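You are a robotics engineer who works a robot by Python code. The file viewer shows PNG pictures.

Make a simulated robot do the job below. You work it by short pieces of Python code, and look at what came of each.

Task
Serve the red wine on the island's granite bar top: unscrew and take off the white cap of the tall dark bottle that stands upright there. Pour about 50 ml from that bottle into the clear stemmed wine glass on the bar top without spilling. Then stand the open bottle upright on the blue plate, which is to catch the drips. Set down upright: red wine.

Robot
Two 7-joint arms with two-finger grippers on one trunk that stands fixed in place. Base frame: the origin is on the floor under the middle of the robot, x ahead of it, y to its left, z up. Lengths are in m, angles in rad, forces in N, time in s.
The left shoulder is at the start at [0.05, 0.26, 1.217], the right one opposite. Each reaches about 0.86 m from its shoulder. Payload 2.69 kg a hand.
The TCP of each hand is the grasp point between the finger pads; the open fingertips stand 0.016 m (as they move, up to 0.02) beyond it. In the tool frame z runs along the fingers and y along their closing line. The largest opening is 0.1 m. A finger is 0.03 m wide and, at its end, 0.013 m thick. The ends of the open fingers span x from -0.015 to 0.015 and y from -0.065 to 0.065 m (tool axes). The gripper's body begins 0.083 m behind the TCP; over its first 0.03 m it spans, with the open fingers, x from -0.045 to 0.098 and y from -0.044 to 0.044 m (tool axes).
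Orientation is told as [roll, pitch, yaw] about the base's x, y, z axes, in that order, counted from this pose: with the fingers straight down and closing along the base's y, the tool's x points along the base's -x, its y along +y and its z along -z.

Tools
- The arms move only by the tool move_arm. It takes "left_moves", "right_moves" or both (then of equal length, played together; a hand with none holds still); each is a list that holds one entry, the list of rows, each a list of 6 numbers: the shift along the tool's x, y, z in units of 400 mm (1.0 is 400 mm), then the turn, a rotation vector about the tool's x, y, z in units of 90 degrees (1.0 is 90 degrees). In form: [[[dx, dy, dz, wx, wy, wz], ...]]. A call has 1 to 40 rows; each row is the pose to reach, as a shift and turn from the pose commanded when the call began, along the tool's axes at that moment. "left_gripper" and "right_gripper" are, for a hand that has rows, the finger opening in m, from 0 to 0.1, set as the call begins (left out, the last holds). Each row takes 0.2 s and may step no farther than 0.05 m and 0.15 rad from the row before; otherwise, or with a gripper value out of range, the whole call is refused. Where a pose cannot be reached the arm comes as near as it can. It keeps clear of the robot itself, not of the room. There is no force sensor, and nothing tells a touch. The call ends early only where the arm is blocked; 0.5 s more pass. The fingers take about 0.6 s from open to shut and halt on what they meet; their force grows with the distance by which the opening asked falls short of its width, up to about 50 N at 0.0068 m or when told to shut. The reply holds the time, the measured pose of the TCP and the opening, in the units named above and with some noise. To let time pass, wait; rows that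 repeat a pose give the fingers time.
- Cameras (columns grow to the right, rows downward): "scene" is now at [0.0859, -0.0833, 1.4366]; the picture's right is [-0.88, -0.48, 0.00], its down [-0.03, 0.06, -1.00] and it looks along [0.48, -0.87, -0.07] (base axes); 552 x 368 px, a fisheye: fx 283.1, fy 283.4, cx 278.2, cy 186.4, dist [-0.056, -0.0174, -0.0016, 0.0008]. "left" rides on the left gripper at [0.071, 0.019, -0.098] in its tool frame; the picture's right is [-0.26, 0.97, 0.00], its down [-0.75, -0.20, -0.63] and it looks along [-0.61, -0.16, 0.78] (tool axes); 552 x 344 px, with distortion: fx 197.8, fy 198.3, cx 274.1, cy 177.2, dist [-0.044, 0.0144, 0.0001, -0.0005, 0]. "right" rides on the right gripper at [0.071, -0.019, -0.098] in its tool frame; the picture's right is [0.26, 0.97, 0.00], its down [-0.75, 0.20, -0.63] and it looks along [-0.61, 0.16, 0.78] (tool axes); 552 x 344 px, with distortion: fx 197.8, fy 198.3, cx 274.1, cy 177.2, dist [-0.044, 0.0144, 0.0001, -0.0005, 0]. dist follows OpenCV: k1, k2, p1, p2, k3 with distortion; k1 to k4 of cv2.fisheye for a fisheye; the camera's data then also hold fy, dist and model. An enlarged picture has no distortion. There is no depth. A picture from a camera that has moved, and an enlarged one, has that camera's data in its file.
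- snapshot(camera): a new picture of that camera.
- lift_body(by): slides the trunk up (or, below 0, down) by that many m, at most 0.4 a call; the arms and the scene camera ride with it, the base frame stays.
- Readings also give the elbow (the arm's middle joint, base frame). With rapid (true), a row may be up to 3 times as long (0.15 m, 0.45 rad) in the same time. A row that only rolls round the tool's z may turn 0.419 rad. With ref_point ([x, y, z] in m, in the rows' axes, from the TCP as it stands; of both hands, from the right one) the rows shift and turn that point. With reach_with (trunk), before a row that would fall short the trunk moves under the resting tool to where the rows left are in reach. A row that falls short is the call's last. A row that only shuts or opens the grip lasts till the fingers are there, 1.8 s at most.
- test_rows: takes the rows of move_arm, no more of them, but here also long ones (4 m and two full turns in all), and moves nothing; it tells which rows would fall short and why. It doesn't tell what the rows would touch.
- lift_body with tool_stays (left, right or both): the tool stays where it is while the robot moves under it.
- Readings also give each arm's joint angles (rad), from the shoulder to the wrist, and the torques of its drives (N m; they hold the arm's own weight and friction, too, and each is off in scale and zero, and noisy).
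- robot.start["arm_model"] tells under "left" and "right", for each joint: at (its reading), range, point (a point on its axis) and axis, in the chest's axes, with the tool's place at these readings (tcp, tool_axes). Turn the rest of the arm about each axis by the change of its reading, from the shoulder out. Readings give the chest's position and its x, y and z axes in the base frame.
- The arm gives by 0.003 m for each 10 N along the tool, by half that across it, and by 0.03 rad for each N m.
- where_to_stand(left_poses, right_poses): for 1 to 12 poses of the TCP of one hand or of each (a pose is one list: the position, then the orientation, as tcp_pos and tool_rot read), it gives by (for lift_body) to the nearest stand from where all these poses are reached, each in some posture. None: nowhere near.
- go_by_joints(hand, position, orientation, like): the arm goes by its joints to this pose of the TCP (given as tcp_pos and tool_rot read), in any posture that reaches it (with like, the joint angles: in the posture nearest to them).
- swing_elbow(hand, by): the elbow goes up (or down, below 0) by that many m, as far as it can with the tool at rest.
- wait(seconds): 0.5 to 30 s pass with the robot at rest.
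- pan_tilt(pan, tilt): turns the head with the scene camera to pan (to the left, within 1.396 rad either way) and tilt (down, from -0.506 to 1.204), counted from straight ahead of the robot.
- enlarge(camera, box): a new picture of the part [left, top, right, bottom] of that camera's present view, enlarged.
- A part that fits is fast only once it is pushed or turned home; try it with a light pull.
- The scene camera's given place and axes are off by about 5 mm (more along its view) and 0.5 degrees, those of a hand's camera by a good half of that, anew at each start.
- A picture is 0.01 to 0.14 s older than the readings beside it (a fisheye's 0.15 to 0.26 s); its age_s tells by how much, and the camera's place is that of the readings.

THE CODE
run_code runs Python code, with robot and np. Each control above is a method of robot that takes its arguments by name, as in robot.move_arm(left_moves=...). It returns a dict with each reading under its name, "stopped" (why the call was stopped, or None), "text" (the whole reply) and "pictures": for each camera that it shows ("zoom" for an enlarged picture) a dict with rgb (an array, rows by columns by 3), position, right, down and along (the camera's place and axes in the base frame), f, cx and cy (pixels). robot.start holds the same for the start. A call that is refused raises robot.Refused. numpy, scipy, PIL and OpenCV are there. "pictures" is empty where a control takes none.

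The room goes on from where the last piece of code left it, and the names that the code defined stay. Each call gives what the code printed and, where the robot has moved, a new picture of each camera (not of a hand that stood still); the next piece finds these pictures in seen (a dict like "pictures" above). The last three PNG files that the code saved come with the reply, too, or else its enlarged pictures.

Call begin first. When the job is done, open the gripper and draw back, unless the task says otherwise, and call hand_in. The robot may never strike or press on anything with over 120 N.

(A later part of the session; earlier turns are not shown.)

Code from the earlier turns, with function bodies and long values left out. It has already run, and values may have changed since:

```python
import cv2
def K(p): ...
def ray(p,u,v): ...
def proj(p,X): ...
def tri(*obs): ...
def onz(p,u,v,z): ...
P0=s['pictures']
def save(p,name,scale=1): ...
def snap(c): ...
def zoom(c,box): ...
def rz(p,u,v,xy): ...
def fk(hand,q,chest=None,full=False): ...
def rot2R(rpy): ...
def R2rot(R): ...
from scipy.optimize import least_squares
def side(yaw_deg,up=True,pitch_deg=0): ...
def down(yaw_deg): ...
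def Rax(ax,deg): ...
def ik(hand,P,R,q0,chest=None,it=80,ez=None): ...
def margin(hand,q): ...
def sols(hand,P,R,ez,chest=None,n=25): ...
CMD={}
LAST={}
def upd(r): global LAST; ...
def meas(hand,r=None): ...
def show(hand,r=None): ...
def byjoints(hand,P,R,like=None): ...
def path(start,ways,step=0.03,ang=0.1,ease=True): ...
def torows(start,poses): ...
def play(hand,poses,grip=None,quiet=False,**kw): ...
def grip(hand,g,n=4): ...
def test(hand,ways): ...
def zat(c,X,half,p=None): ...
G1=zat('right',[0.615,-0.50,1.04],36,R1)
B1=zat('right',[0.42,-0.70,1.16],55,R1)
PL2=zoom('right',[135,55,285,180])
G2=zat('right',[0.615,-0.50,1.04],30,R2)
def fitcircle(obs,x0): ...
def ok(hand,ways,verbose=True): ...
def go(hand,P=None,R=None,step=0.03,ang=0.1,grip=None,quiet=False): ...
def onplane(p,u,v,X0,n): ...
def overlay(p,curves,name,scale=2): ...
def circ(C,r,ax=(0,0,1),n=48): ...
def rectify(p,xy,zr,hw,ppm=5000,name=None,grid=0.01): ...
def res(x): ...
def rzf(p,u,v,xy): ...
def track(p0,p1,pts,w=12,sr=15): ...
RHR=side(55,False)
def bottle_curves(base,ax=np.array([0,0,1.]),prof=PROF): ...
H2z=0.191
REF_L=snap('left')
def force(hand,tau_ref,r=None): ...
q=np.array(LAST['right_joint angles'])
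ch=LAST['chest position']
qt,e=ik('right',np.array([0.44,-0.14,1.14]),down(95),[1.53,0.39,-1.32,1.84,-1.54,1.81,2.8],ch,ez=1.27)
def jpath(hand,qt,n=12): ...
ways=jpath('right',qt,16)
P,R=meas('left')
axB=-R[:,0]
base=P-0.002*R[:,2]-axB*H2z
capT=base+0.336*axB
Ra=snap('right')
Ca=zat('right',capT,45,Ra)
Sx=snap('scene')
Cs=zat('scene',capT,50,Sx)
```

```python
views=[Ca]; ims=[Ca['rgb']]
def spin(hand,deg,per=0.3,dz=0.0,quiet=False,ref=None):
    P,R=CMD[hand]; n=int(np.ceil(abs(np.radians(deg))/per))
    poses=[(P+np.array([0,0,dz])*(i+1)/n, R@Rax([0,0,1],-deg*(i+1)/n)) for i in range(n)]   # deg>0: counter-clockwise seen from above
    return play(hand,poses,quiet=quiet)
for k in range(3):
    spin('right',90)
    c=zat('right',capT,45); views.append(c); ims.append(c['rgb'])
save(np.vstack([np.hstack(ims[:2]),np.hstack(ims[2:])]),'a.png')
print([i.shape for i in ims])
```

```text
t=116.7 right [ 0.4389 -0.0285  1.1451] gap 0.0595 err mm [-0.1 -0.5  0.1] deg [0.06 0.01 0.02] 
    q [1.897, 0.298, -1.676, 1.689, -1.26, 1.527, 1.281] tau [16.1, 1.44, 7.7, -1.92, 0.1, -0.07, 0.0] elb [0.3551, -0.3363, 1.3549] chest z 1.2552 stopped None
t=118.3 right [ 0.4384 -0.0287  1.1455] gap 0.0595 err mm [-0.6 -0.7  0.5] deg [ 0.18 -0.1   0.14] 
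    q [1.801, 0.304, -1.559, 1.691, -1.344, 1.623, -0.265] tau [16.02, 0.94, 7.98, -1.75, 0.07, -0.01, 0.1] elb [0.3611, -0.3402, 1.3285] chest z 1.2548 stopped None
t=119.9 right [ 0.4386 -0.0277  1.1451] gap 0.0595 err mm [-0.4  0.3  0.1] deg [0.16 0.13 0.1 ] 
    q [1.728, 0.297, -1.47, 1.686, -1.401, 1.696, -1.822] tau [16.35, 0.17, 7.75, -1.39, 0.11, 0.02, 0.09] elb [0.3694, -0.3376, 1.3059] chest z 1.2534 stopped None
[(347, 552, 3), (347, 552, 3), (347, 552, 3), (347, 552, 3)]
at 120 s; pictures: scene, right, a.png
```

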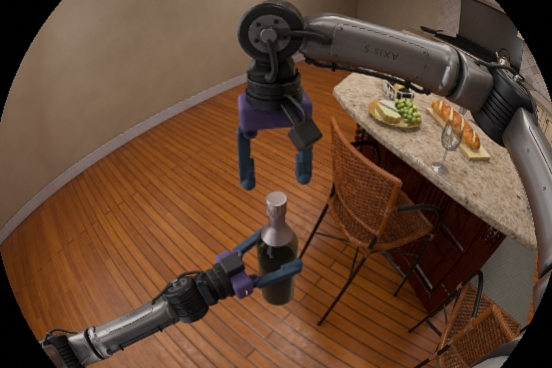

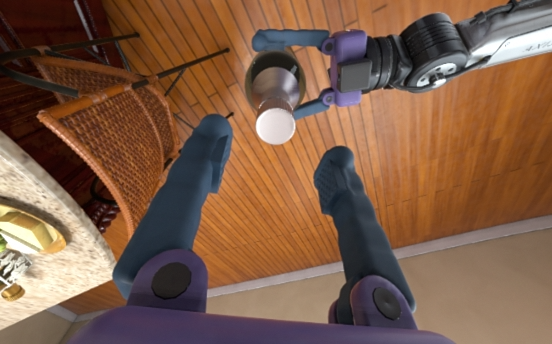

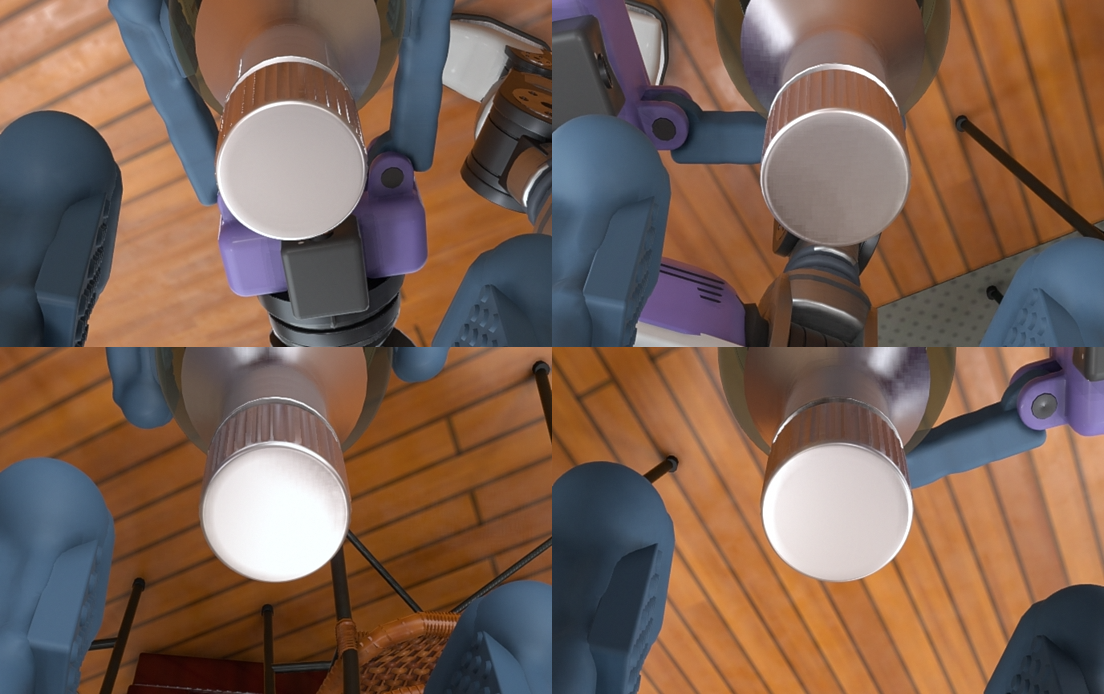

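```python
cs=[(291,170),(283,177),(275.5,164),(285.5,164)]
X,e=tri(*[(p,u,v) for p,(u,v) in zip(views,cs)]); print(X,e)
for p,(u,v) in zip(views,cs):
    a=onz(p,u-75,v,X[2]); b=onz(p,u+75,v,X[2]); print(onz(p,u,v,X[2]),np.linalg.norm(a-b))
print('cap lower edge',rz(views[2],275,398-347,X[:2]), 'top near edge',rz(views[2],275,441-347,X[:2]))
o,d=ray(views[2],275,403-347)
for v in (396,404,441):
    o,d=ray(views[2],275,v-347); dist=np.linalg.norm(X[:2]-o[:2])-0.0165; print(v,(o+d*dist/np.linalg.norm(d[:2]))[2])
CAP=X.copy()
spin('right',-270); show('left')
Cs=zat('scene',capT,40); save(rectify(Cs,CAP[:2],(1.03,1.16),0.05,ppm=5000),'a.png')
```

```text
[ 0.4377 -0.0285  1.0864] [0.0014, 0.0018, 0.0015, 0.0013]
[ 0.4365 -0.029   1.0864] 0.033251248435234894
[ 0.438  -0.0303  1.0864] 0.03353695531231017
[ 0.4388 -0.0274  1.0864] 0.03316554465581003
[ 0.4376 -0.0273  1.0864] 0.03310477629420826
cap lower edge (-0.0017, 1.0054) top near edge (-0.0015, 1.0417)
396 1.0574656011777197
404 1.0633523590104923
441 1.0870863103431407
t=123.7 right [ 0.4393 -0.0288  1.1456] gap 0.0595 err mm [ 0.3 -0.8  0.6] deg [0.32 0.26 0.11] 
    q [2.021, 0.278, -1.822, 1.689, -1.148, 1.41, 2.803] tau [16.51, 1.14, 7.53, -2.52, 0.14, 0.05, 0.02] elb [0.3447, -0.3304, 1.3915] chest z 1.2565 stopped None
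t=123.7 left [ 0.4401 -0.0301  0.9451] gap 0.0816 err mm [ 0.1 -0.1  0.1] deg [0.03 0.1  0.01] 
    q [0.309, 0.511, -1.012, 1.792, -0.456, 0.082, 0.984] tau [14.64, -3.02, 7.51, 11.42, 0.35, 1.95, 0.0] elb [0.1509, 0.4078, 0.9771] chest z 1.2565 stopped None
at 124 s; pictures: scene, right, a.png
```

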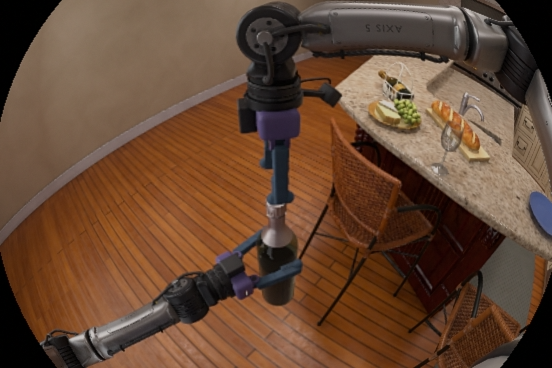

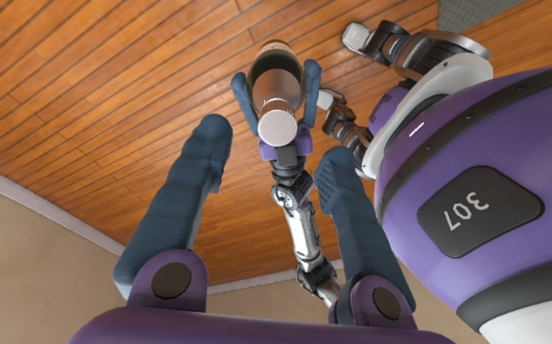

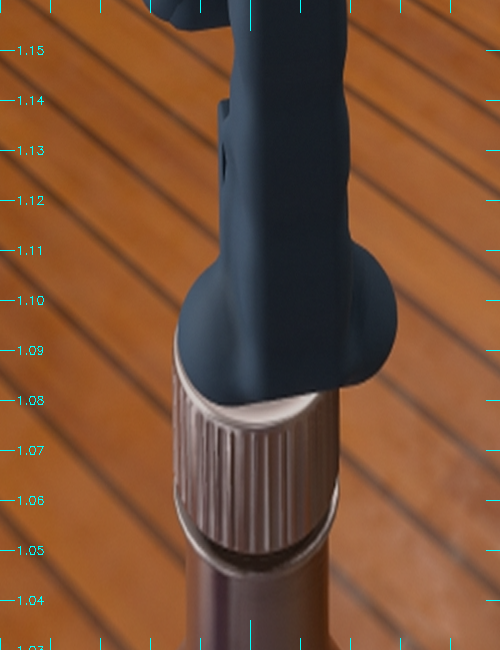

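```python
go('right',[0.4377,-0.0283,1.088],down(95),step=0.012)
tR1=LAST['right_joint torques']; tL1=LAST['left_joint torques']
r=upd(robot.move_arm(right_moves=[[[0,0,0,0,0,0]]],right_gripper=0.0)); upd(robot.wait(seconds=0.5)); show('right'); show('left')
print(force('right',tR1),force('left',tL1))
REF_L2=snap('left')
a=zat('right',CAP,50); b=zoom('left',[265,235,365,335]); c=zat('scene',CAP,45)
```

```text
t=125.6 right [ 0.437  -0.0286  1.0863] gap 0.0595 err mm [-0.7 -0.3 -1.7] deg [ 0.09  0.24 -0.12] 
    q [1.939, 0.271, -1.89, 1.73, -1.239, 1.311, 2.845] tau [16.45, 0.99, 7.43, -1.91, -0.01, -0.07, 0.08] elb [0.3544, -0.3295, 1.3669] chest z 1.2566 stopped None
t=127.1 right [ 0.4369 -0.0285  1.0865] gap 0.0319 err mm [-0.8 -0.2 -1.5] deg [ 0.22  0.13 -0.18] 
    q [1.941, 0.269, -1.89, 1.731, -1.241, 1.312, 2.848] tau [16.22, 1.0, 7.25, -2.68, -0.11, -0.05, 0.01] elb [0.354, -0.3306, 1.3668] chest z 1.2566 stopped None
t=127.1 left [ 0.4403 -0.03    0.945 ] gap 0.0816 err mm [0.3 0.  0. ] deg [ 0.04 -0.01 -0.1 ] 
    q [0.307, 0.51, -1.012, 1.792, -0.457, 0.082, 0.981] tau [14.39, -3.76, 7.2, 12.3, 0.39, 1.95, 0.1] elb [0.1502, 0.4048, 0.9793] chest z 1.2566 stopped None
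[ 0.9 -0.1 -0.4] [-0.8  0.2  0.5]
at 127 s; pictures: scene, right, left, 226_zoom.png, 227_zoom.png, 229_zoom.png
```

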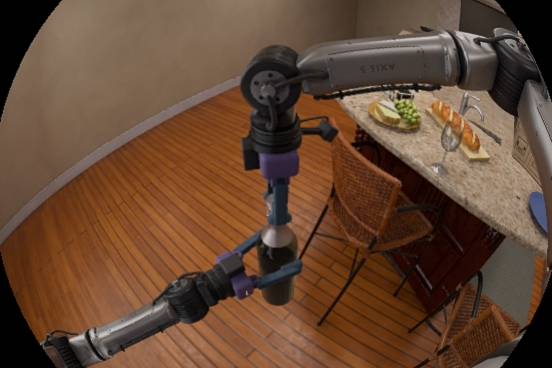

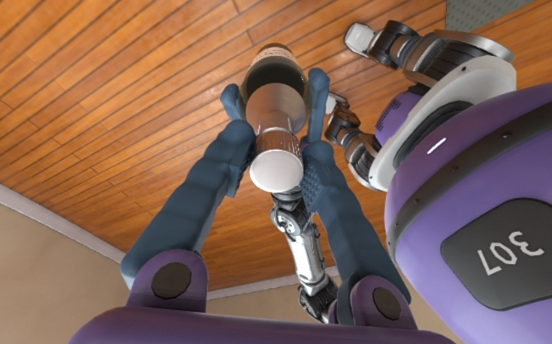

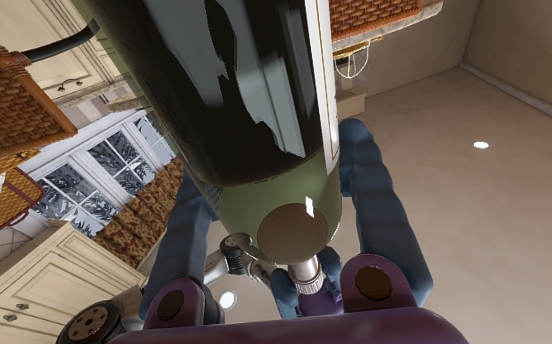

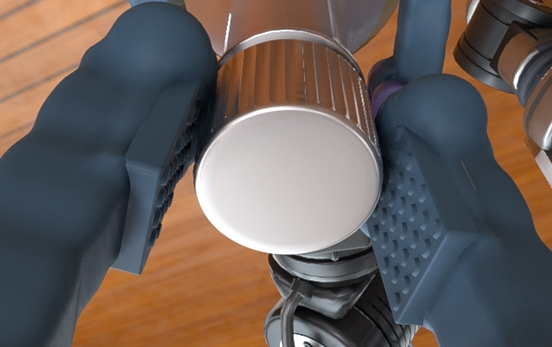

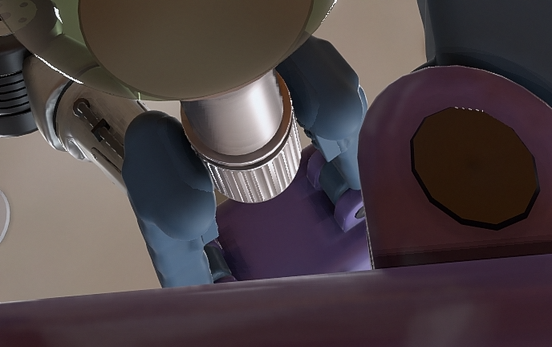

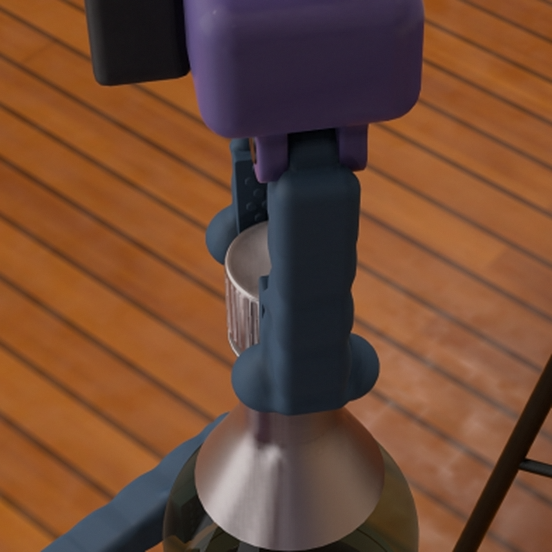

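```python
a0=a
def status():
    print('   tau7',LAST['right_joint torques'][6],'q7',LAST['right_joint angles'][6],'gapR',LAST['right_finger_gap'],'FR',force('right',tR1),'FL',force('left',tL1),'dP',np.round((meas('right')[0]-meas('left')[0])*1000,1),'slipL',track(REF_L2,snap('left'),[(335,168)],w=10,sr=12))
spin('right',15,per=0.09,quiet=True); status(); a1=zat('right',CAP,50)
spin('right',25,per=0.11,quiet=True); status(); a2=zat('right',CAP,50)
spin('right',45,per=0.15,quiet=True); status(); a3=zat('right',CAP,50)
save(np.vstack([np.hstack([a0['rgb'],a1['rgb']]),np.hstack([a2['rgb'],a3['rgb']])]),'a.png')
c=zat('scene',CAP,35); save(c,'b.png')
```

```text
tau7 -0.22 q7 2.599 gapR 0.0319 FR [0.8 0.3 0.6] FL [-2.8  2.3  0.3] dP [ -1.2   1.5 141.7] slipL [(0.1, -0.0, 1.0)]
   tau7 0.05 q7 2.162 gapR 0.0319 FR [1.4 0.5 0.1] FL [-2.   1.1  0.1] dP [ -0.7   1.6 142.3] slipL [(0.1, 0.0, 1.0)]
   tau7 0.08 q7 1.393 gapR 0.0319 FR [-0.9  0.4 -0.2] FL [-1.8  2.4  0.2] dP [ -2.1   2.3 142.7] slipL [(0.0, -0.0, 1.0)]
at 131 s; pictures: scene, right, left, a.png, b.png
```

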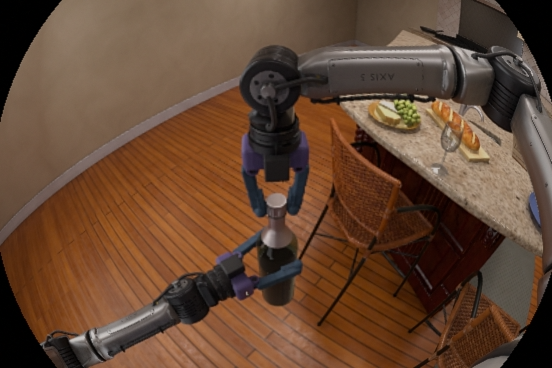

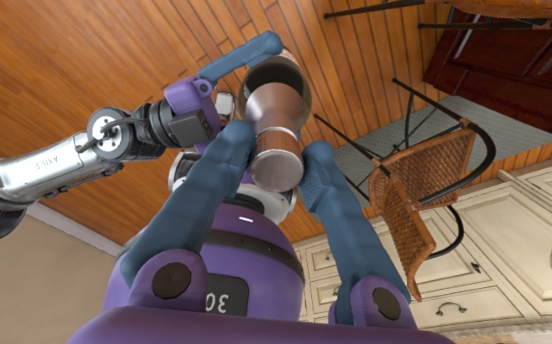

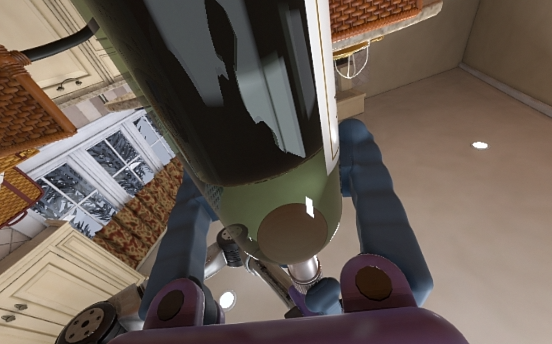

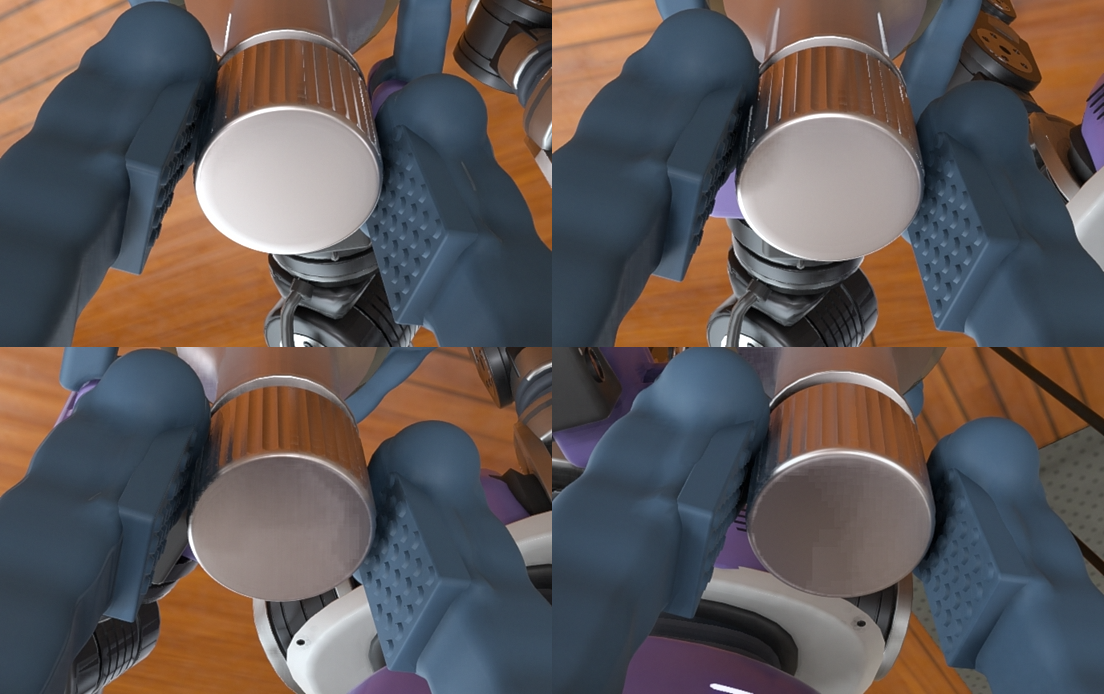

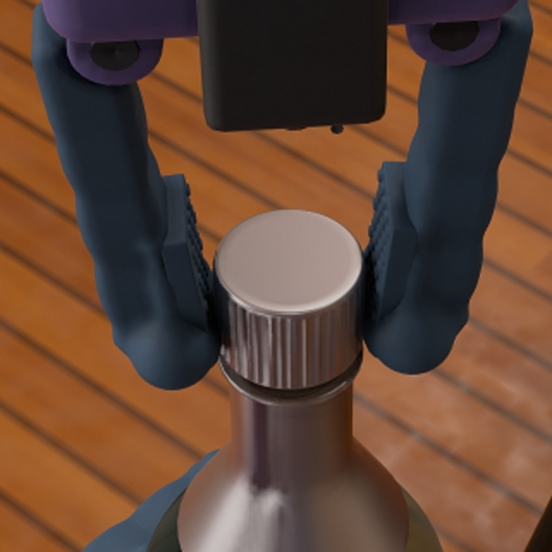

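```python
for k in range(3):
    spin('right',75,per=0.22,dz=0.0012,quiet=True); status()
    if k==1: c1=zat('scene',CAP,35)
show('right')
c2=zat('scene',CAP,35); a4=zat('right',CAP,50); save(np.hstack([c1['rgb'],c2['rgb']]),'a.png'); save(a4,'b.png')
```

```text
tau7 0.03 q7 0.099 gapR 0.0319 FR [-0.4  0.2  0.1] FL [-2.2  2.3  0.5] dP [ -1.5   0.6 143.8] slipL [(0.0, -0.0, 1.0)]
   tau7 0.06 q7 -1.203 gapR 0.0319 FR [-0.7 -1.2  1.5] FL [-1.7  1.1 -0.3] dP [ -0.8   2.4 145.2] slipL [(0.0, 0.0, 1.0)]
   tau7 0.1 q7 -2.512 gapR 0.0319 FR [ 0.  -0.3  1.5] FL [-2.6  1.1  0.1] dP [ -0.3   1.2 145.8] slipL [(0.1, -0.0, 1.0)]
t=136.1 right [ 0.4381 -0.0284  1.0908] gap 0.0319 err mm [ 0.4 -0.1 -0.8] deg [-0.12  0.04  0.09] 
    q [1.676, 0.312, -1.583, 1.73, -1.47, 1.576, -2.512] tau [17.38, 1.13, 7.74, -0.83, -0.26, -0.02, 0.1] elb [0.3678, -0.3415, 1.2951] chest z 1.2603 stopped None
at 136 s; pictures: scene, right, left, a.png, b.png
```

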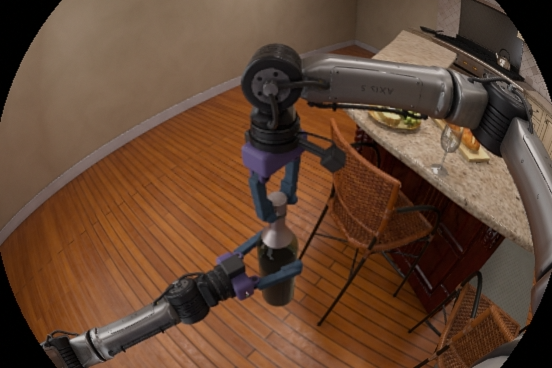

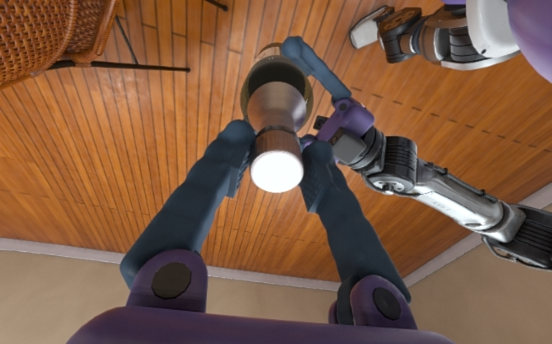

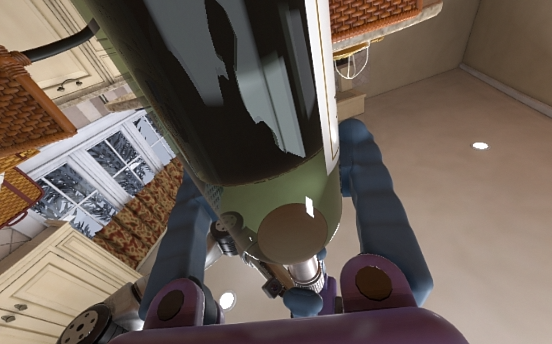

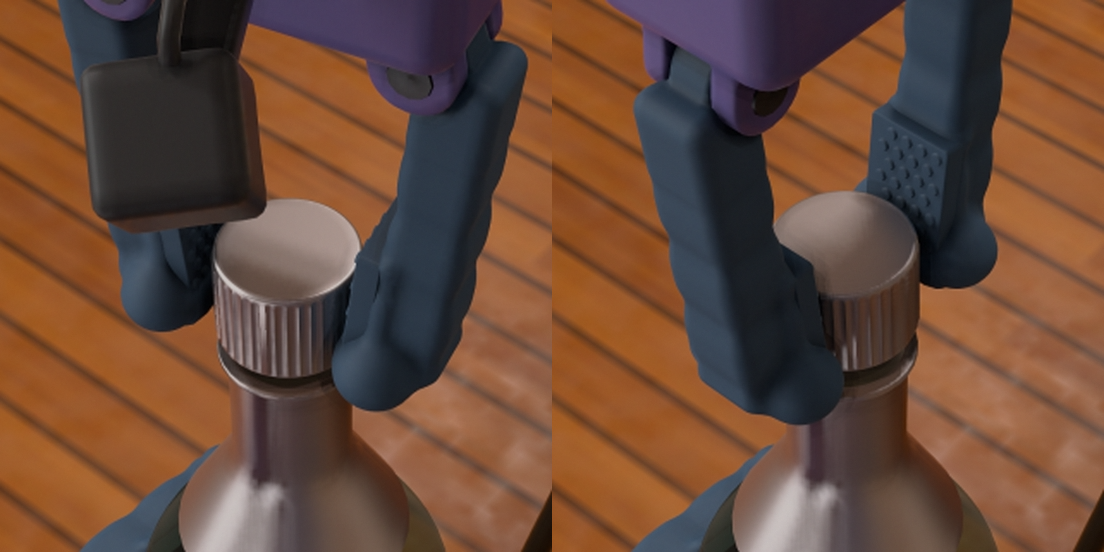

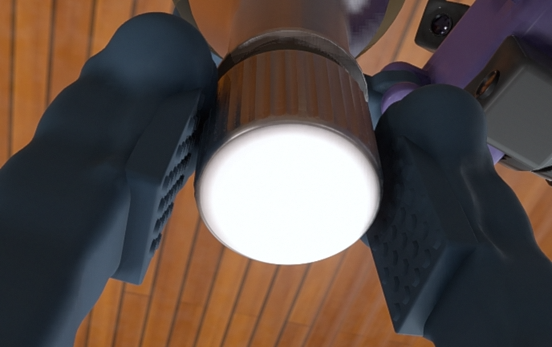

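```python
spin('right',18,per=0.16,dz=0.0003,quiet=True); status()
for k in range(2):
    go('right',CMD['right'][0]+[0,0,0.003],step=0.002,quiet=True); status()
c2=zat('scene',CAP,35); a4=zat('right',CAP,50)
```

```text
tau7 0.03 q7 -2.824 gapR 0.0319 FR [-0.8 -0.2  0.9] FL [-1.9  0.7 -0.1] dP [ -0.4   0.4 145.9] slipL [(0.0, -0.1, 1.0)]
   tau7 0.03 q7 -2.822 gapR 0.0319 FR [-1.3  0.4  1.7] FL [-1.8  2.3  0.7] dP [  0.2   0.3 150.9] slipL [(0.0, -0.1, 1.0)]
   tau7 0.05 q7 -2.82 gapR 0.0319 FR [-1.6 -0.   1.8] FL [-0.5  0.5 -0.2] dP [ -0.2   1.  153.3] slipL [(0.0, -0.1, 1.0)]
at 138 s; pictures: scene, right, left, 268_zoom.png, 270_zoom.png
```

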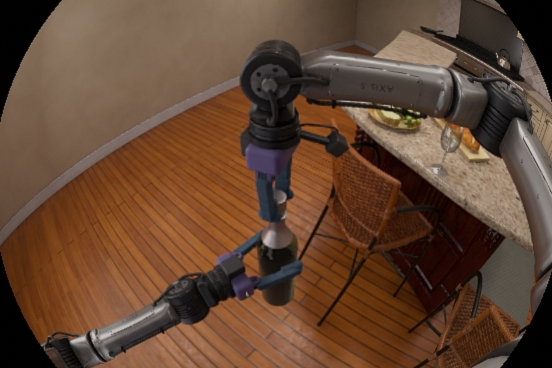

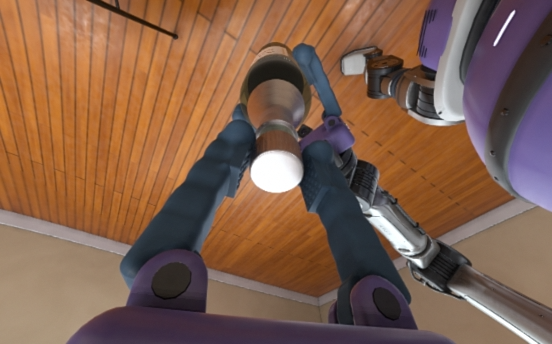

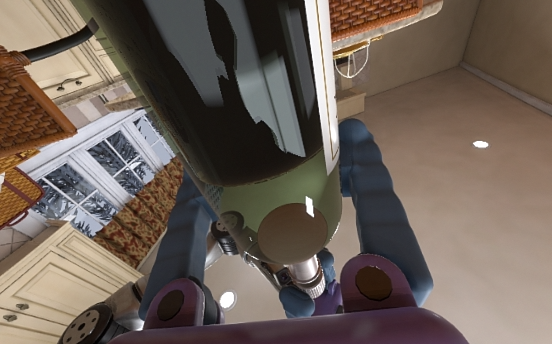

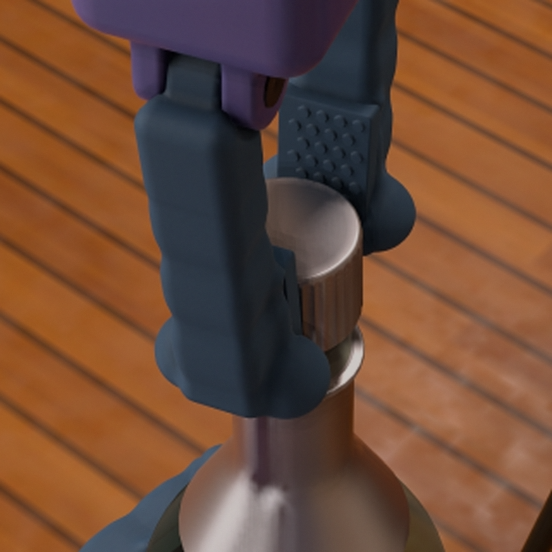

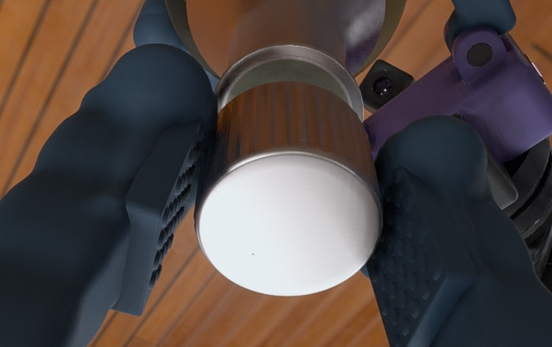

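```python
go('right',CMD['right'][0]+[0,0,0.025],step=0.006,quiet=True); status()
go('right',CMD['right'][0]+[0,0,0.035],step=0.012,quiet=True)
spin('right',-60,per=0.25)
go('right',CMD['right'][0]+[0,-0.10,0.03],step=0.02)
M1=zat('scene',CAP,35)
Sx=snap('scene'); M2=zat('scene',meas('right')[0],35,Sx)
save(np.hstack([rectify(M1,CAP[:2],(1.02,1.12),0.04,ppm=5000),]),'a.png'); save(np.hstack([M1['rgb'],M2['rgb']]),'b.png')
print(R2rot(CMD['right'][1]))
```

```text
tau7 0.07 q7 -2.824 gapR 0.0319 FR [-1.5 -0.3  1.6] FL [-1.4  2.4  0.5] dP [ -1.1   3.  177.1] slipL [(0.0, -0.1, 1.0)]
t=143.5 right [ 0.4379 -0.029   1.1568] gap 0.0319 err mm [ 0.2 -0.7 -1.1] deg [-0.    0.06 -0.19] 
    q [1.824, 0.302, -1.555, 1.682, -1.321, 1.635, -1.803] tau [16.03, 0.68, 7.83, -1.93, 0.17, -0.03, 0.0] elb [0.3585, -0.3396, 1.3377] chest z 1.2577 stopped None
t=145.7 right [ 0.4362 -0.1286  1.188 ] gap 0.0319 err mm [-1.5 -0.3  0.1] deg [-0.06  0.11  0.21] 
    q [1.871, 0.579, -1.52, 1.819, -1.272, 1.714, -1.93] tau [15.75, -0.2, 7.52, -1.74, 0.05, 0.0, 0.1] elb [0.3234, -0.4256, 1.3376] chest z 1.257 stopped None
[ 0.     -0.      0.0524]
at 146 s; pictures: scene, right, left, a.png, b.png
```

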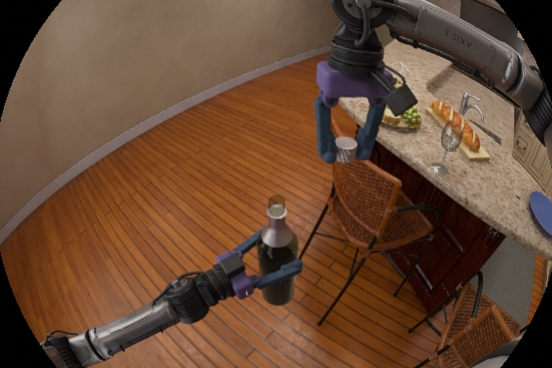

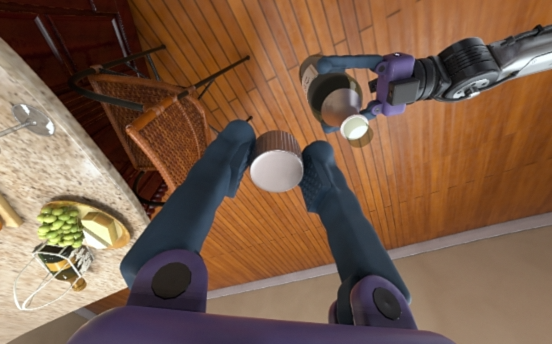

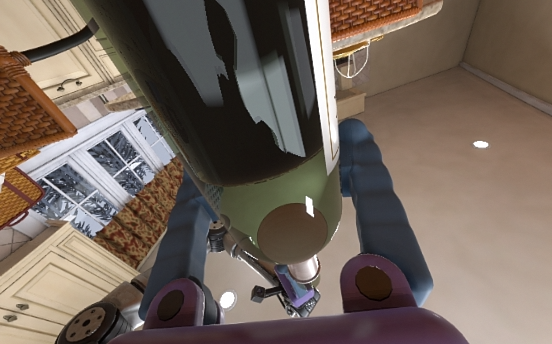

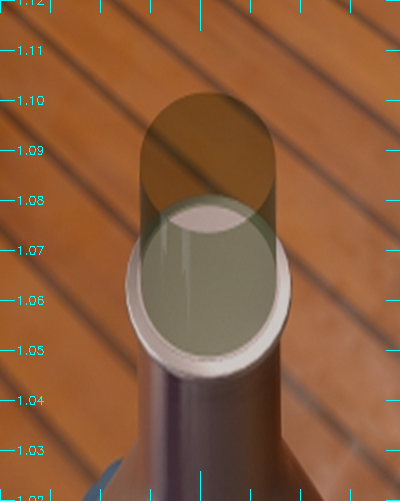

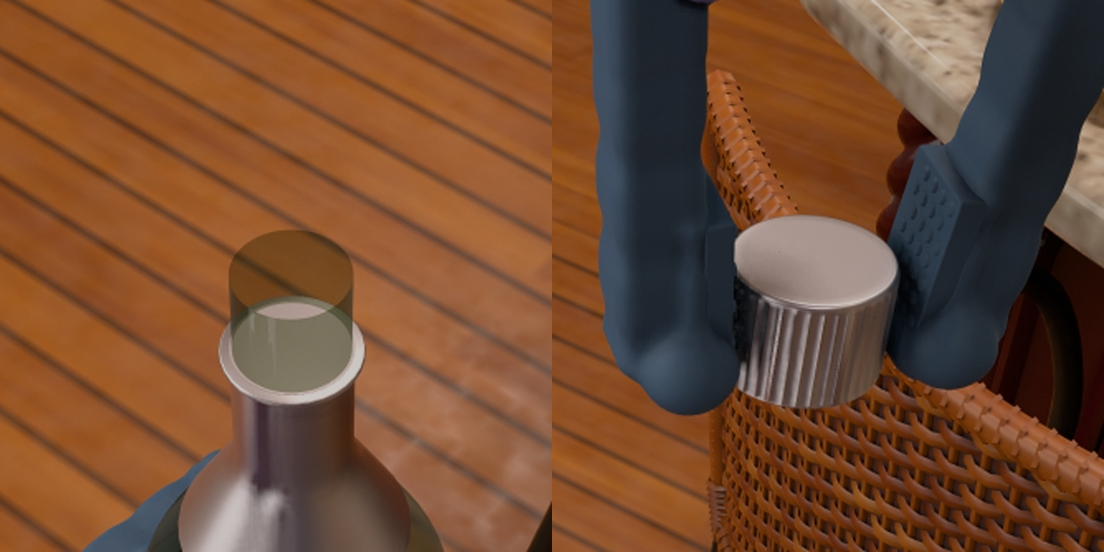

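```python
ways=[([0.41,-0.42,1.17],down(-20)),([0.46,-0.58,1.12],down(-38)),([0.51,-0.63,1.05],down(-40)),([0.51,-0.63,0.99],down(-40))]
if ok('right',ways):
    go('right',*ways[0],step=0.035)
    go('right',*ways[1],step=0.03); T1=snap('right'); TZ1=zat('right',[0.55,-0.66,0.968],70,T1)
    go('right',*ways[2],step=0.02); T2=snap('right'); TZ2=zat('right',[0.55,-0.66,0.968],90,T2)
    robot.pan_tilt(pan=-0.85,tilt=0.5)
```

```text
t=148.7 right [ 0.4114 -0.4207  1.1698] gap 0.0319 err mm [ 1.4 -0.7 -0.2] deg [-0.03  0.25 -0.05] 
    q [1.906, 1.323, -1.587, 1.888, -1.391, 1.841, -2.203] tau [9.94, -3.96, 7.19, -0.72, 0.03, 0.0, 0.08] elb [0.1449, -0.5763, 1.2883] chest z 1.2545 stopped None
t=150.9 right [ 0.4579 -0.5804  1.1199] gap 0.0319 err mm [-2.1 -0.4 -0.1] deg [-0.19  0.22  0.3 ] 
    q [1.763, 1.346, -1.611, 1.4, -1.555, 1.728, -2.428] tau [11.57, -2.12, 7.96, 0.25, -0.03, 0.01, 0.1] elb [0.1434, -0.5745, 1.2778] chest z 1.2588 stopped None
t=152.9 right [ 0.5085 -0.6297  1.0502] gap 0.0319 err mm [-1.5  0.3  0.2] deg [-0.21  0.02  0.24] 
    q [1.606, 1.175, -1.641, 1.005, -1.541, 1.543, -2.618] tau [13.31, -0.18, 6.73, -0.17, 0.05, -0.11, 0.01] elb [0.1951, -0.5565, 1.2629] chest z 1.2588 stopped None
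at 154 s; pictures: scene, right, 291_zoom.png, 295_zoom.png
```

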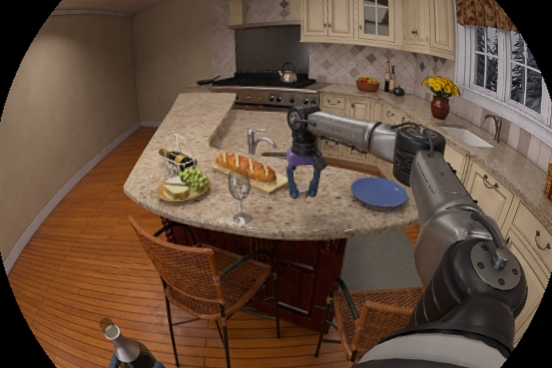

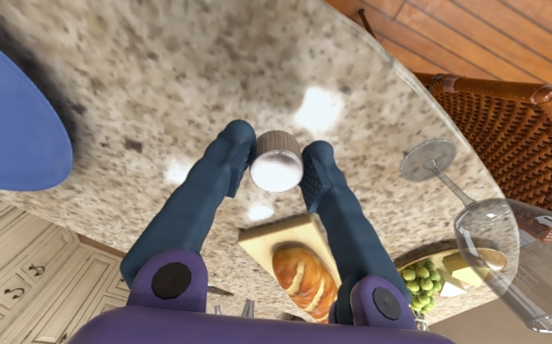

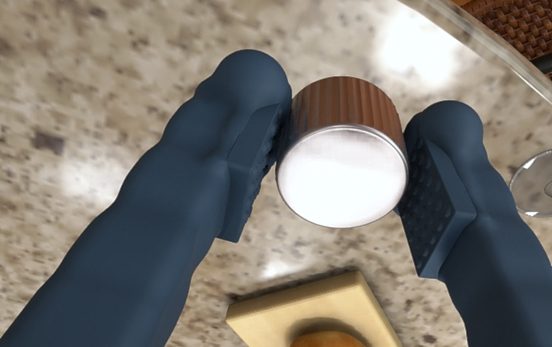

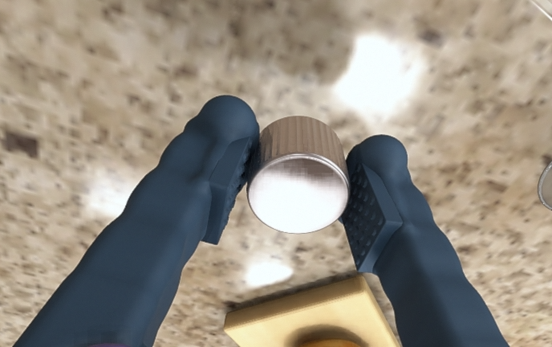

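```python
print(tri((TZ1,48,143),(TZ2,21,146)))
G5=zoom('right',[385,120,552,330]); PL5=zoom('right',[0,30,160,210])
go('right',[0.51,-0.63,1.003],step=0.012); tR2=LAST['right_joint torques']
for k in range(10):
    go('right',CMD['right'][0]+[0,0,-0.002],step=0.002,quiet=True)
    F=force('right',tR2); print(round(CMD['right'][0][2],4),meas('right')[0],F)
    if F[2]<-2.5: break
c=zat('scene',meas('right')[0],28)
```

```text
(array([ 0.4746, -0.7833,  0.9636]), [0.0001, 0.0001])
t=156.2 right [ 0.5095 -0.6316  1.0023] gap 0.0319 err mm [-0.5 -1.6 -0.7] deg [-0.23 -0.18  0.06] 
    q [1.504, 1.162, -1.648, 0.988, -1.518, 1.438, -2.623] tau [14.07, 1.57, 6.58, -0.26, 0.04, 0.02, 0.06] elb [0.1988, -0.5577, 1.2478] chest z 1.2588 stopped None
1.001 [ 0.5101 -0.6304  1.0014] [ 0.7 -0.1 -1.9]
0.999 [ 0.5091 -0.6305  0.9986] [ 0.6 -0.1 -2.3]
0.997 [ 0.51   -0.63    0.9962] [ 0.6 -0.3 -1.5]
0.995 [ 0.5101 -0.6288  0.9937] [ 0.3 -0.3 -1.7]
0.993 [ 0.51   -0.6291  0.9925] [-0.3  0.1  0.1]
0.991 [ 0.5088 -0.6301  0.9893] [ 0.1  0.2 -1.2]
0.989 [ 0.5091 -0.63    0.9888] [ 1.  -1.2 -4.9]
at 160 s; pictures: scene, right, left, 298_zoom.png, 299_zoom.png, 317_zoom.png
```

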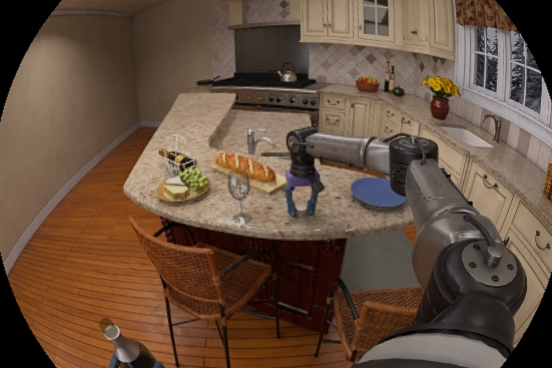

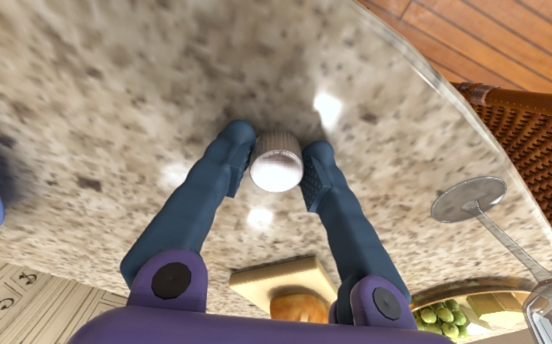

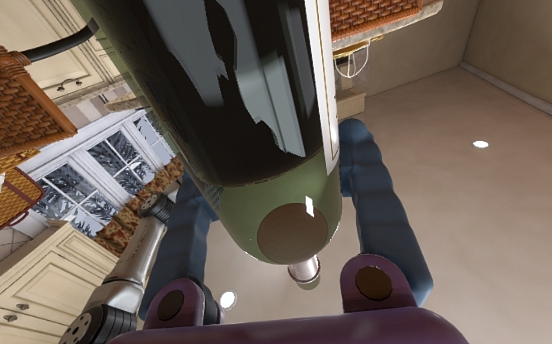

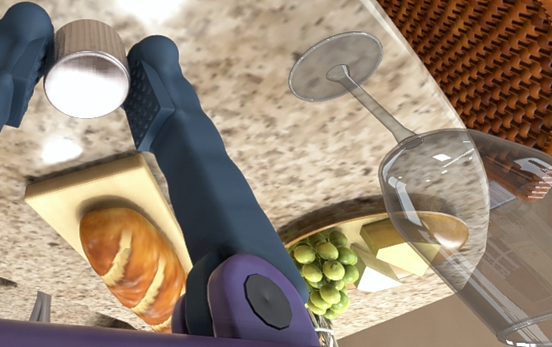

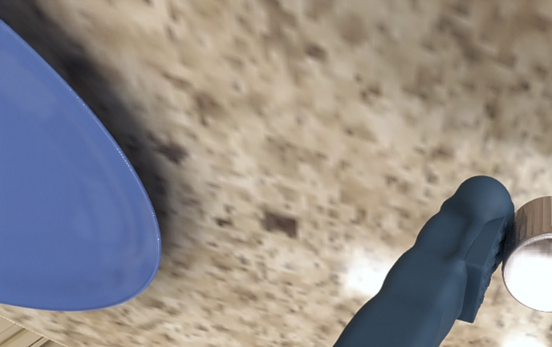

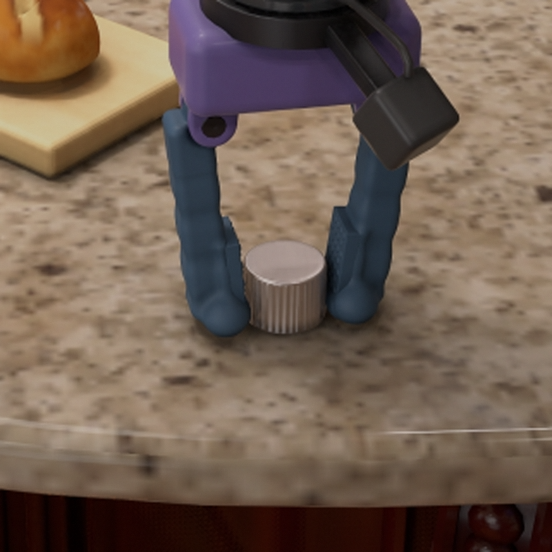

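```python
go('right',CMD['right'][0]+[0,0,-0.001],step=0.002,quiet=True); print(meas('right')[0],force('right',tR2))
go('right',CMD['right'][0]+[0,0,0.0012],step=0.002,quiet=True); print(meas('right')[0],force('right',tR2))
r=upd(robot.move_arm(right_moves=[[[0,0,0,0,0,0]]],right_gripper=0.06)); show('right')
go('right',[0.51,-0.63,1.06],step=0.015)
c=zat('scene',[0.51,-0.63,0.98],28)
CAPBAR=np.array([0.51,-0.63,0.967]); ZBAR=0.967
# look at the plate from nearer
ways=[([0.44,-0.70,1.12],down(-50))]
if ok('right',ways): go('right',*ways[0]); PL6=snap('right')
```

```text
[ 0.5091 -0.63    0.9888] [ 1.  -0.9 -7. ]
[ 0.5091 -0.6301  0.9888] [ 0.  -1.2 -2.8]
t=161.4 right [ 0.5099 -0.6295  0.9895] gap 0.0593 err mm [-0.1  0.5  0.3] deg [-0.11 -0.13  0.29] 
    q [1.475, 1.154, -1.646, 0.979, -1.511, 1.41, -2.625] tau [12.15, 2.4, 4.75, -1.26, -0.44, 0.28, 0.09] elb [0.1993, -0.553, 1.2448] chest z 1.2588 stopped None
t=163.5 right [ 0.5104 -0.6306  1.0602] gap 0.0596 err mm [ 0.4 -0.6  0.2] deg [-0.08 -0.01  0.29] 
    q [1.698, 1.166, -1.737, 0.997, -1.503, 1.555, -2.62] tau [13.18, -2.43, 6.7, -0.67, 0.1, -0.12, 0.03] elb [0.1959, -0.5554, 1.2639] chest z 1.2529 stopped None
t=165.2 right [ 0.4404 -0.7031  1.1204] gap 0.0596 err mm [ 0.4 -3.1  0.4] deg [-0.24  0.02 -0.13] 
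    q [1.834, 1.312, -1.688, 0.965, -1.599, 1.723, -2.621] tau [11.25, -4.68, 6.44, 0.09, -0.01, 0.05, 0.02] elb [0.1533, -0.5724, 1.2753] chest z 1.253 stopped None
at 165 s; pictures: scene, right, left, 327_zoom.png
```

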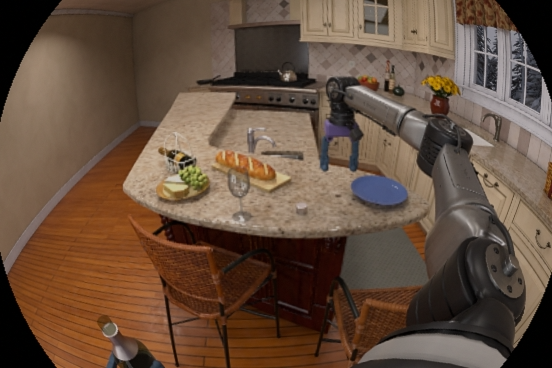

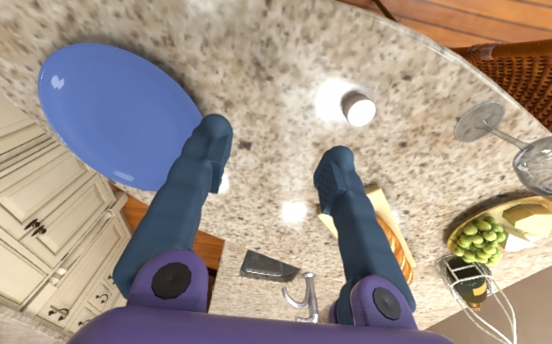

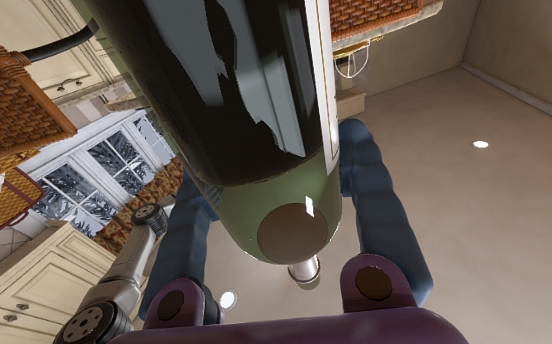

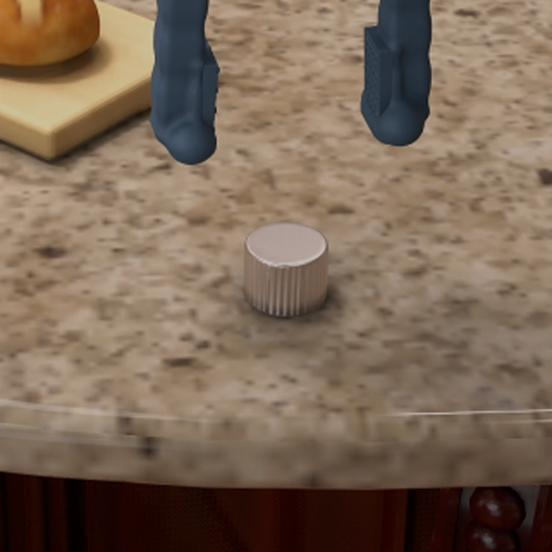

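```python
def blue_edge(p,n=40):
    im=np.asarray(p['rgb']).astype(float); m=((im[...,2]>im[...,0]*1.35)&(im[...,2]>im[...,1]*1.25)&(im[...,2]>100)).astype(np.uint8)
    m=cv2.morphologyEx(m,cv2.MORPH_OPEN,np.ones((3,3),np.uint8))
    cs,_=cv2.findContours(m,cv2.RETR_EXTERNAL,cv2.CHAIN_APPROX_NONE); c=max(cs,key=cv2.contourArea)[:,0]
    H,W=m.shape; c=c[(c[:,0]>2)&(c[:,1]>2)&(c[:,0]<W-3)&(c[:,1]<H-3)]
    return c[::max(1,len(c)//n)].astype(float)
PL7=zoom('right',[25,30,235,200])
obsP=[(p,blue_edge(p)) for p in (PL7,PL5,PL2,B1,P0['right'])]
def resP(x): return [np.linalg.norm(onz(p,u,v,x[2])[:2]-x[:2])-x[3] for p,pts in obsP for u,v in pts]
f=least_squares(resP,[0.365,-0.873,0.99,0.1],loss='cauchy',f_scale=0.002); print('plate',f.x,np.median(np.abs(f.fun)))
print('foot',tri((G1,269,133),(G2,251,129),(G5,336,66)), onz(G5,336,66,0.969), onz(G1,269,133,0.969), onz(G2,251,129,0.969))
print('rim',tri((G1,301,243.5),(G2,321.5,252)),onz(G1,301,243.5,1.112),onz(G2,321.5,252,1.112))
Sx=snap('scene'); ZP=zat('scene',[0.365,-0.873,0.98],40,Sx); save(ZP,'a.png',1.5); save(PL7,'b.png',1.5)
ZG0=zat('scene',[0.62,-0.498,1.05],36,Sx)
```

```text
plate [ 0.3677 -0.8807  0.9859  0.0997] 0.001075803972497416
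foot (array([ 0.6218, -0.4969,  0.9705]), [0.0013, 0.0013, 0.001]) [ 0.6224 -0.4955  0.969 ] [ 0.6241 -0.4964  0.969 ] [ 0.6222 -0.498   0.969 ]
rim (array([ 0.6286, -0.4973,  1.1051]), [0.0005, 0.0005]) [ 0.6241 -0.4968  1.112 ] [ 0.6231 -0.498   1.112 ]
at 165 s; pictures: a.png, b.png
```

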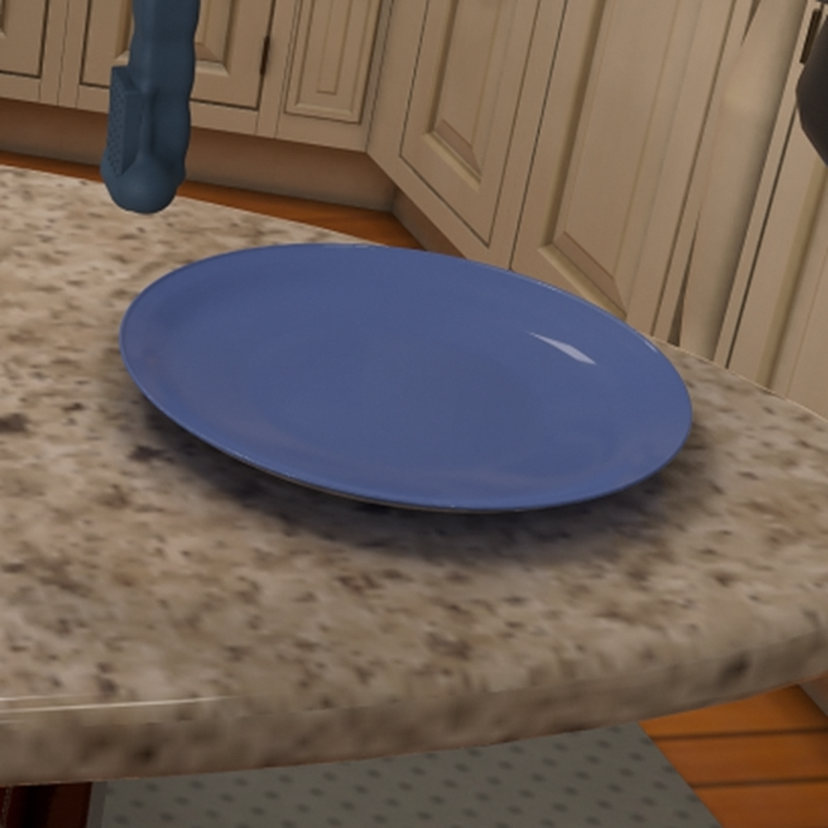

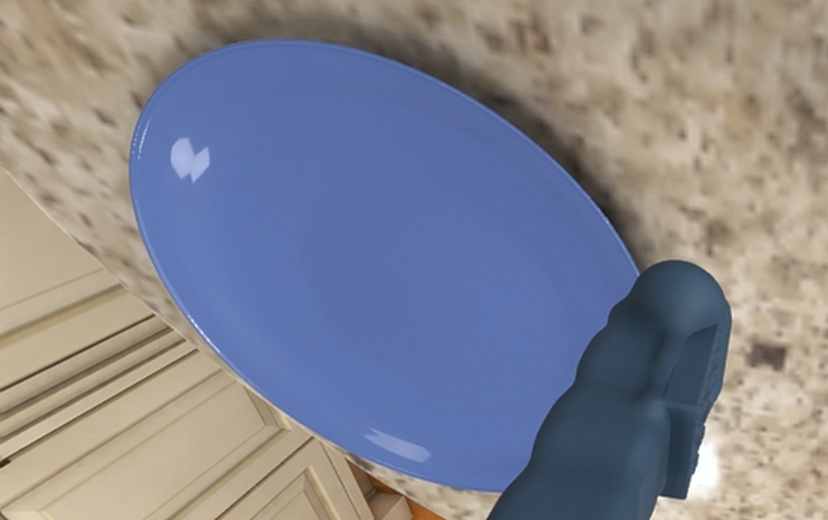

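```python
Pxy=np.array([0.3677,-0.8807]); Gxy=np.array([0.622,-0.497])
go('left',[0.45,0.05,0.96],side(-62,False),step=0.015,ang=0.04)
go('right',[0.40,-0.45,1.17],down(-25),step=0.035)
go('right',[0.43,-0.20,1.15],down(-5),step=0.035,grip=0.1)
spin('right',-265,per=0.35)
robot.pan_tilt(pan=-0.1,tilt=0.62)
qt,e=ik('right',np.array([0.39,-0.17,1.066]),RHR,[1.443,1.353,-2.203,2.328,-1.794,-0.531,2.813],LAST['chest position'],ez=1.23); print(qt,e)
ways=jpath('right',qt,16); ways[-1]=(np.array([0.39,-0.17,1.066]),RHR)
print([np.round(w[0],2) for w in ways[::3]])
print(ok('right',ways))
```

```text
t=167.5 left [0.4495 0.0498 0.9603] gap 0.0816 err mm [-0.5 -0.2  0.3] deg [0.1  0.19 0.01] 
    q [0.328, 0.731, -0.953, 1.861, -0.37, 0.223, 1.047] tau [14.89, 0.99, 8.9, 10.48, 0.79, 1.66, 0.05] elb [0.1447, 0.4703, 1.0133] chest z 1.253 stopped None
t=170.2 right [ 0.4007 -0.4518  1.1708] gap 0.0596 err mm [ 0.7 -1.8  0.8] deg [-0.05 -0.1  -0.1 ] 
    q [1.873, 1.4, -1.539, 1.883, -1.419, 1.864, -2.197] tau [8.77, -3.84, 7.26, -1.02, 0.15, -0.14, 0.11] elb [0.12, -0.584, 1.2778] chest z 1.2558 stopped None
t=172.9 right [ 0.4294 -0.1995  1.1501] gap 0.0997 err mm [-0.6  0.5  0.1] deg [-0.05  0.06 -0.1 ] 
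    q [1.789, 0.808, -1.536, 1.962, -1.354, 1.691, -1.881] tau [14.89, -0.84, 7.21, -1.29, -0.03, 0.03, 0.07] elb [0.2875, -0.4838, 1.3146] chest z 1.2605 stopped None
t=176.0 right [ 0.4304 -0.201   1.1474] gap 0.0997 err mm [ 0.4 -1.  -2.6] deg [-0.17  0.11 -0.1 ] 
    q [2.091, 0.771, -1.897, 1.953, -1.213, 1.489, 2.677] tau [14.04, -1.54, 7.19, -2.79, 0.08, -0.04, -0.02] elb [0.2708, -0.4755, 1.3752] chest z 1.256 stopped None
[ 1.3991  1.3487 -2.1521  2.2994 -1.8367 -0.5252  2.8663] 1.3251457179768785e-05
[array([ 0.44, -0.19,  1.13]), array([ 0.45, -0.17,  1.08]), array([ 0.46, -0.15,  1.04]), array([ 0.44, -0.15,  1.03]), array([ 0.42, -0.15,  1.04]), array([ 0.39, -0.17,  1.07])]
True
at 178 s; pictures: scene, right, left
```

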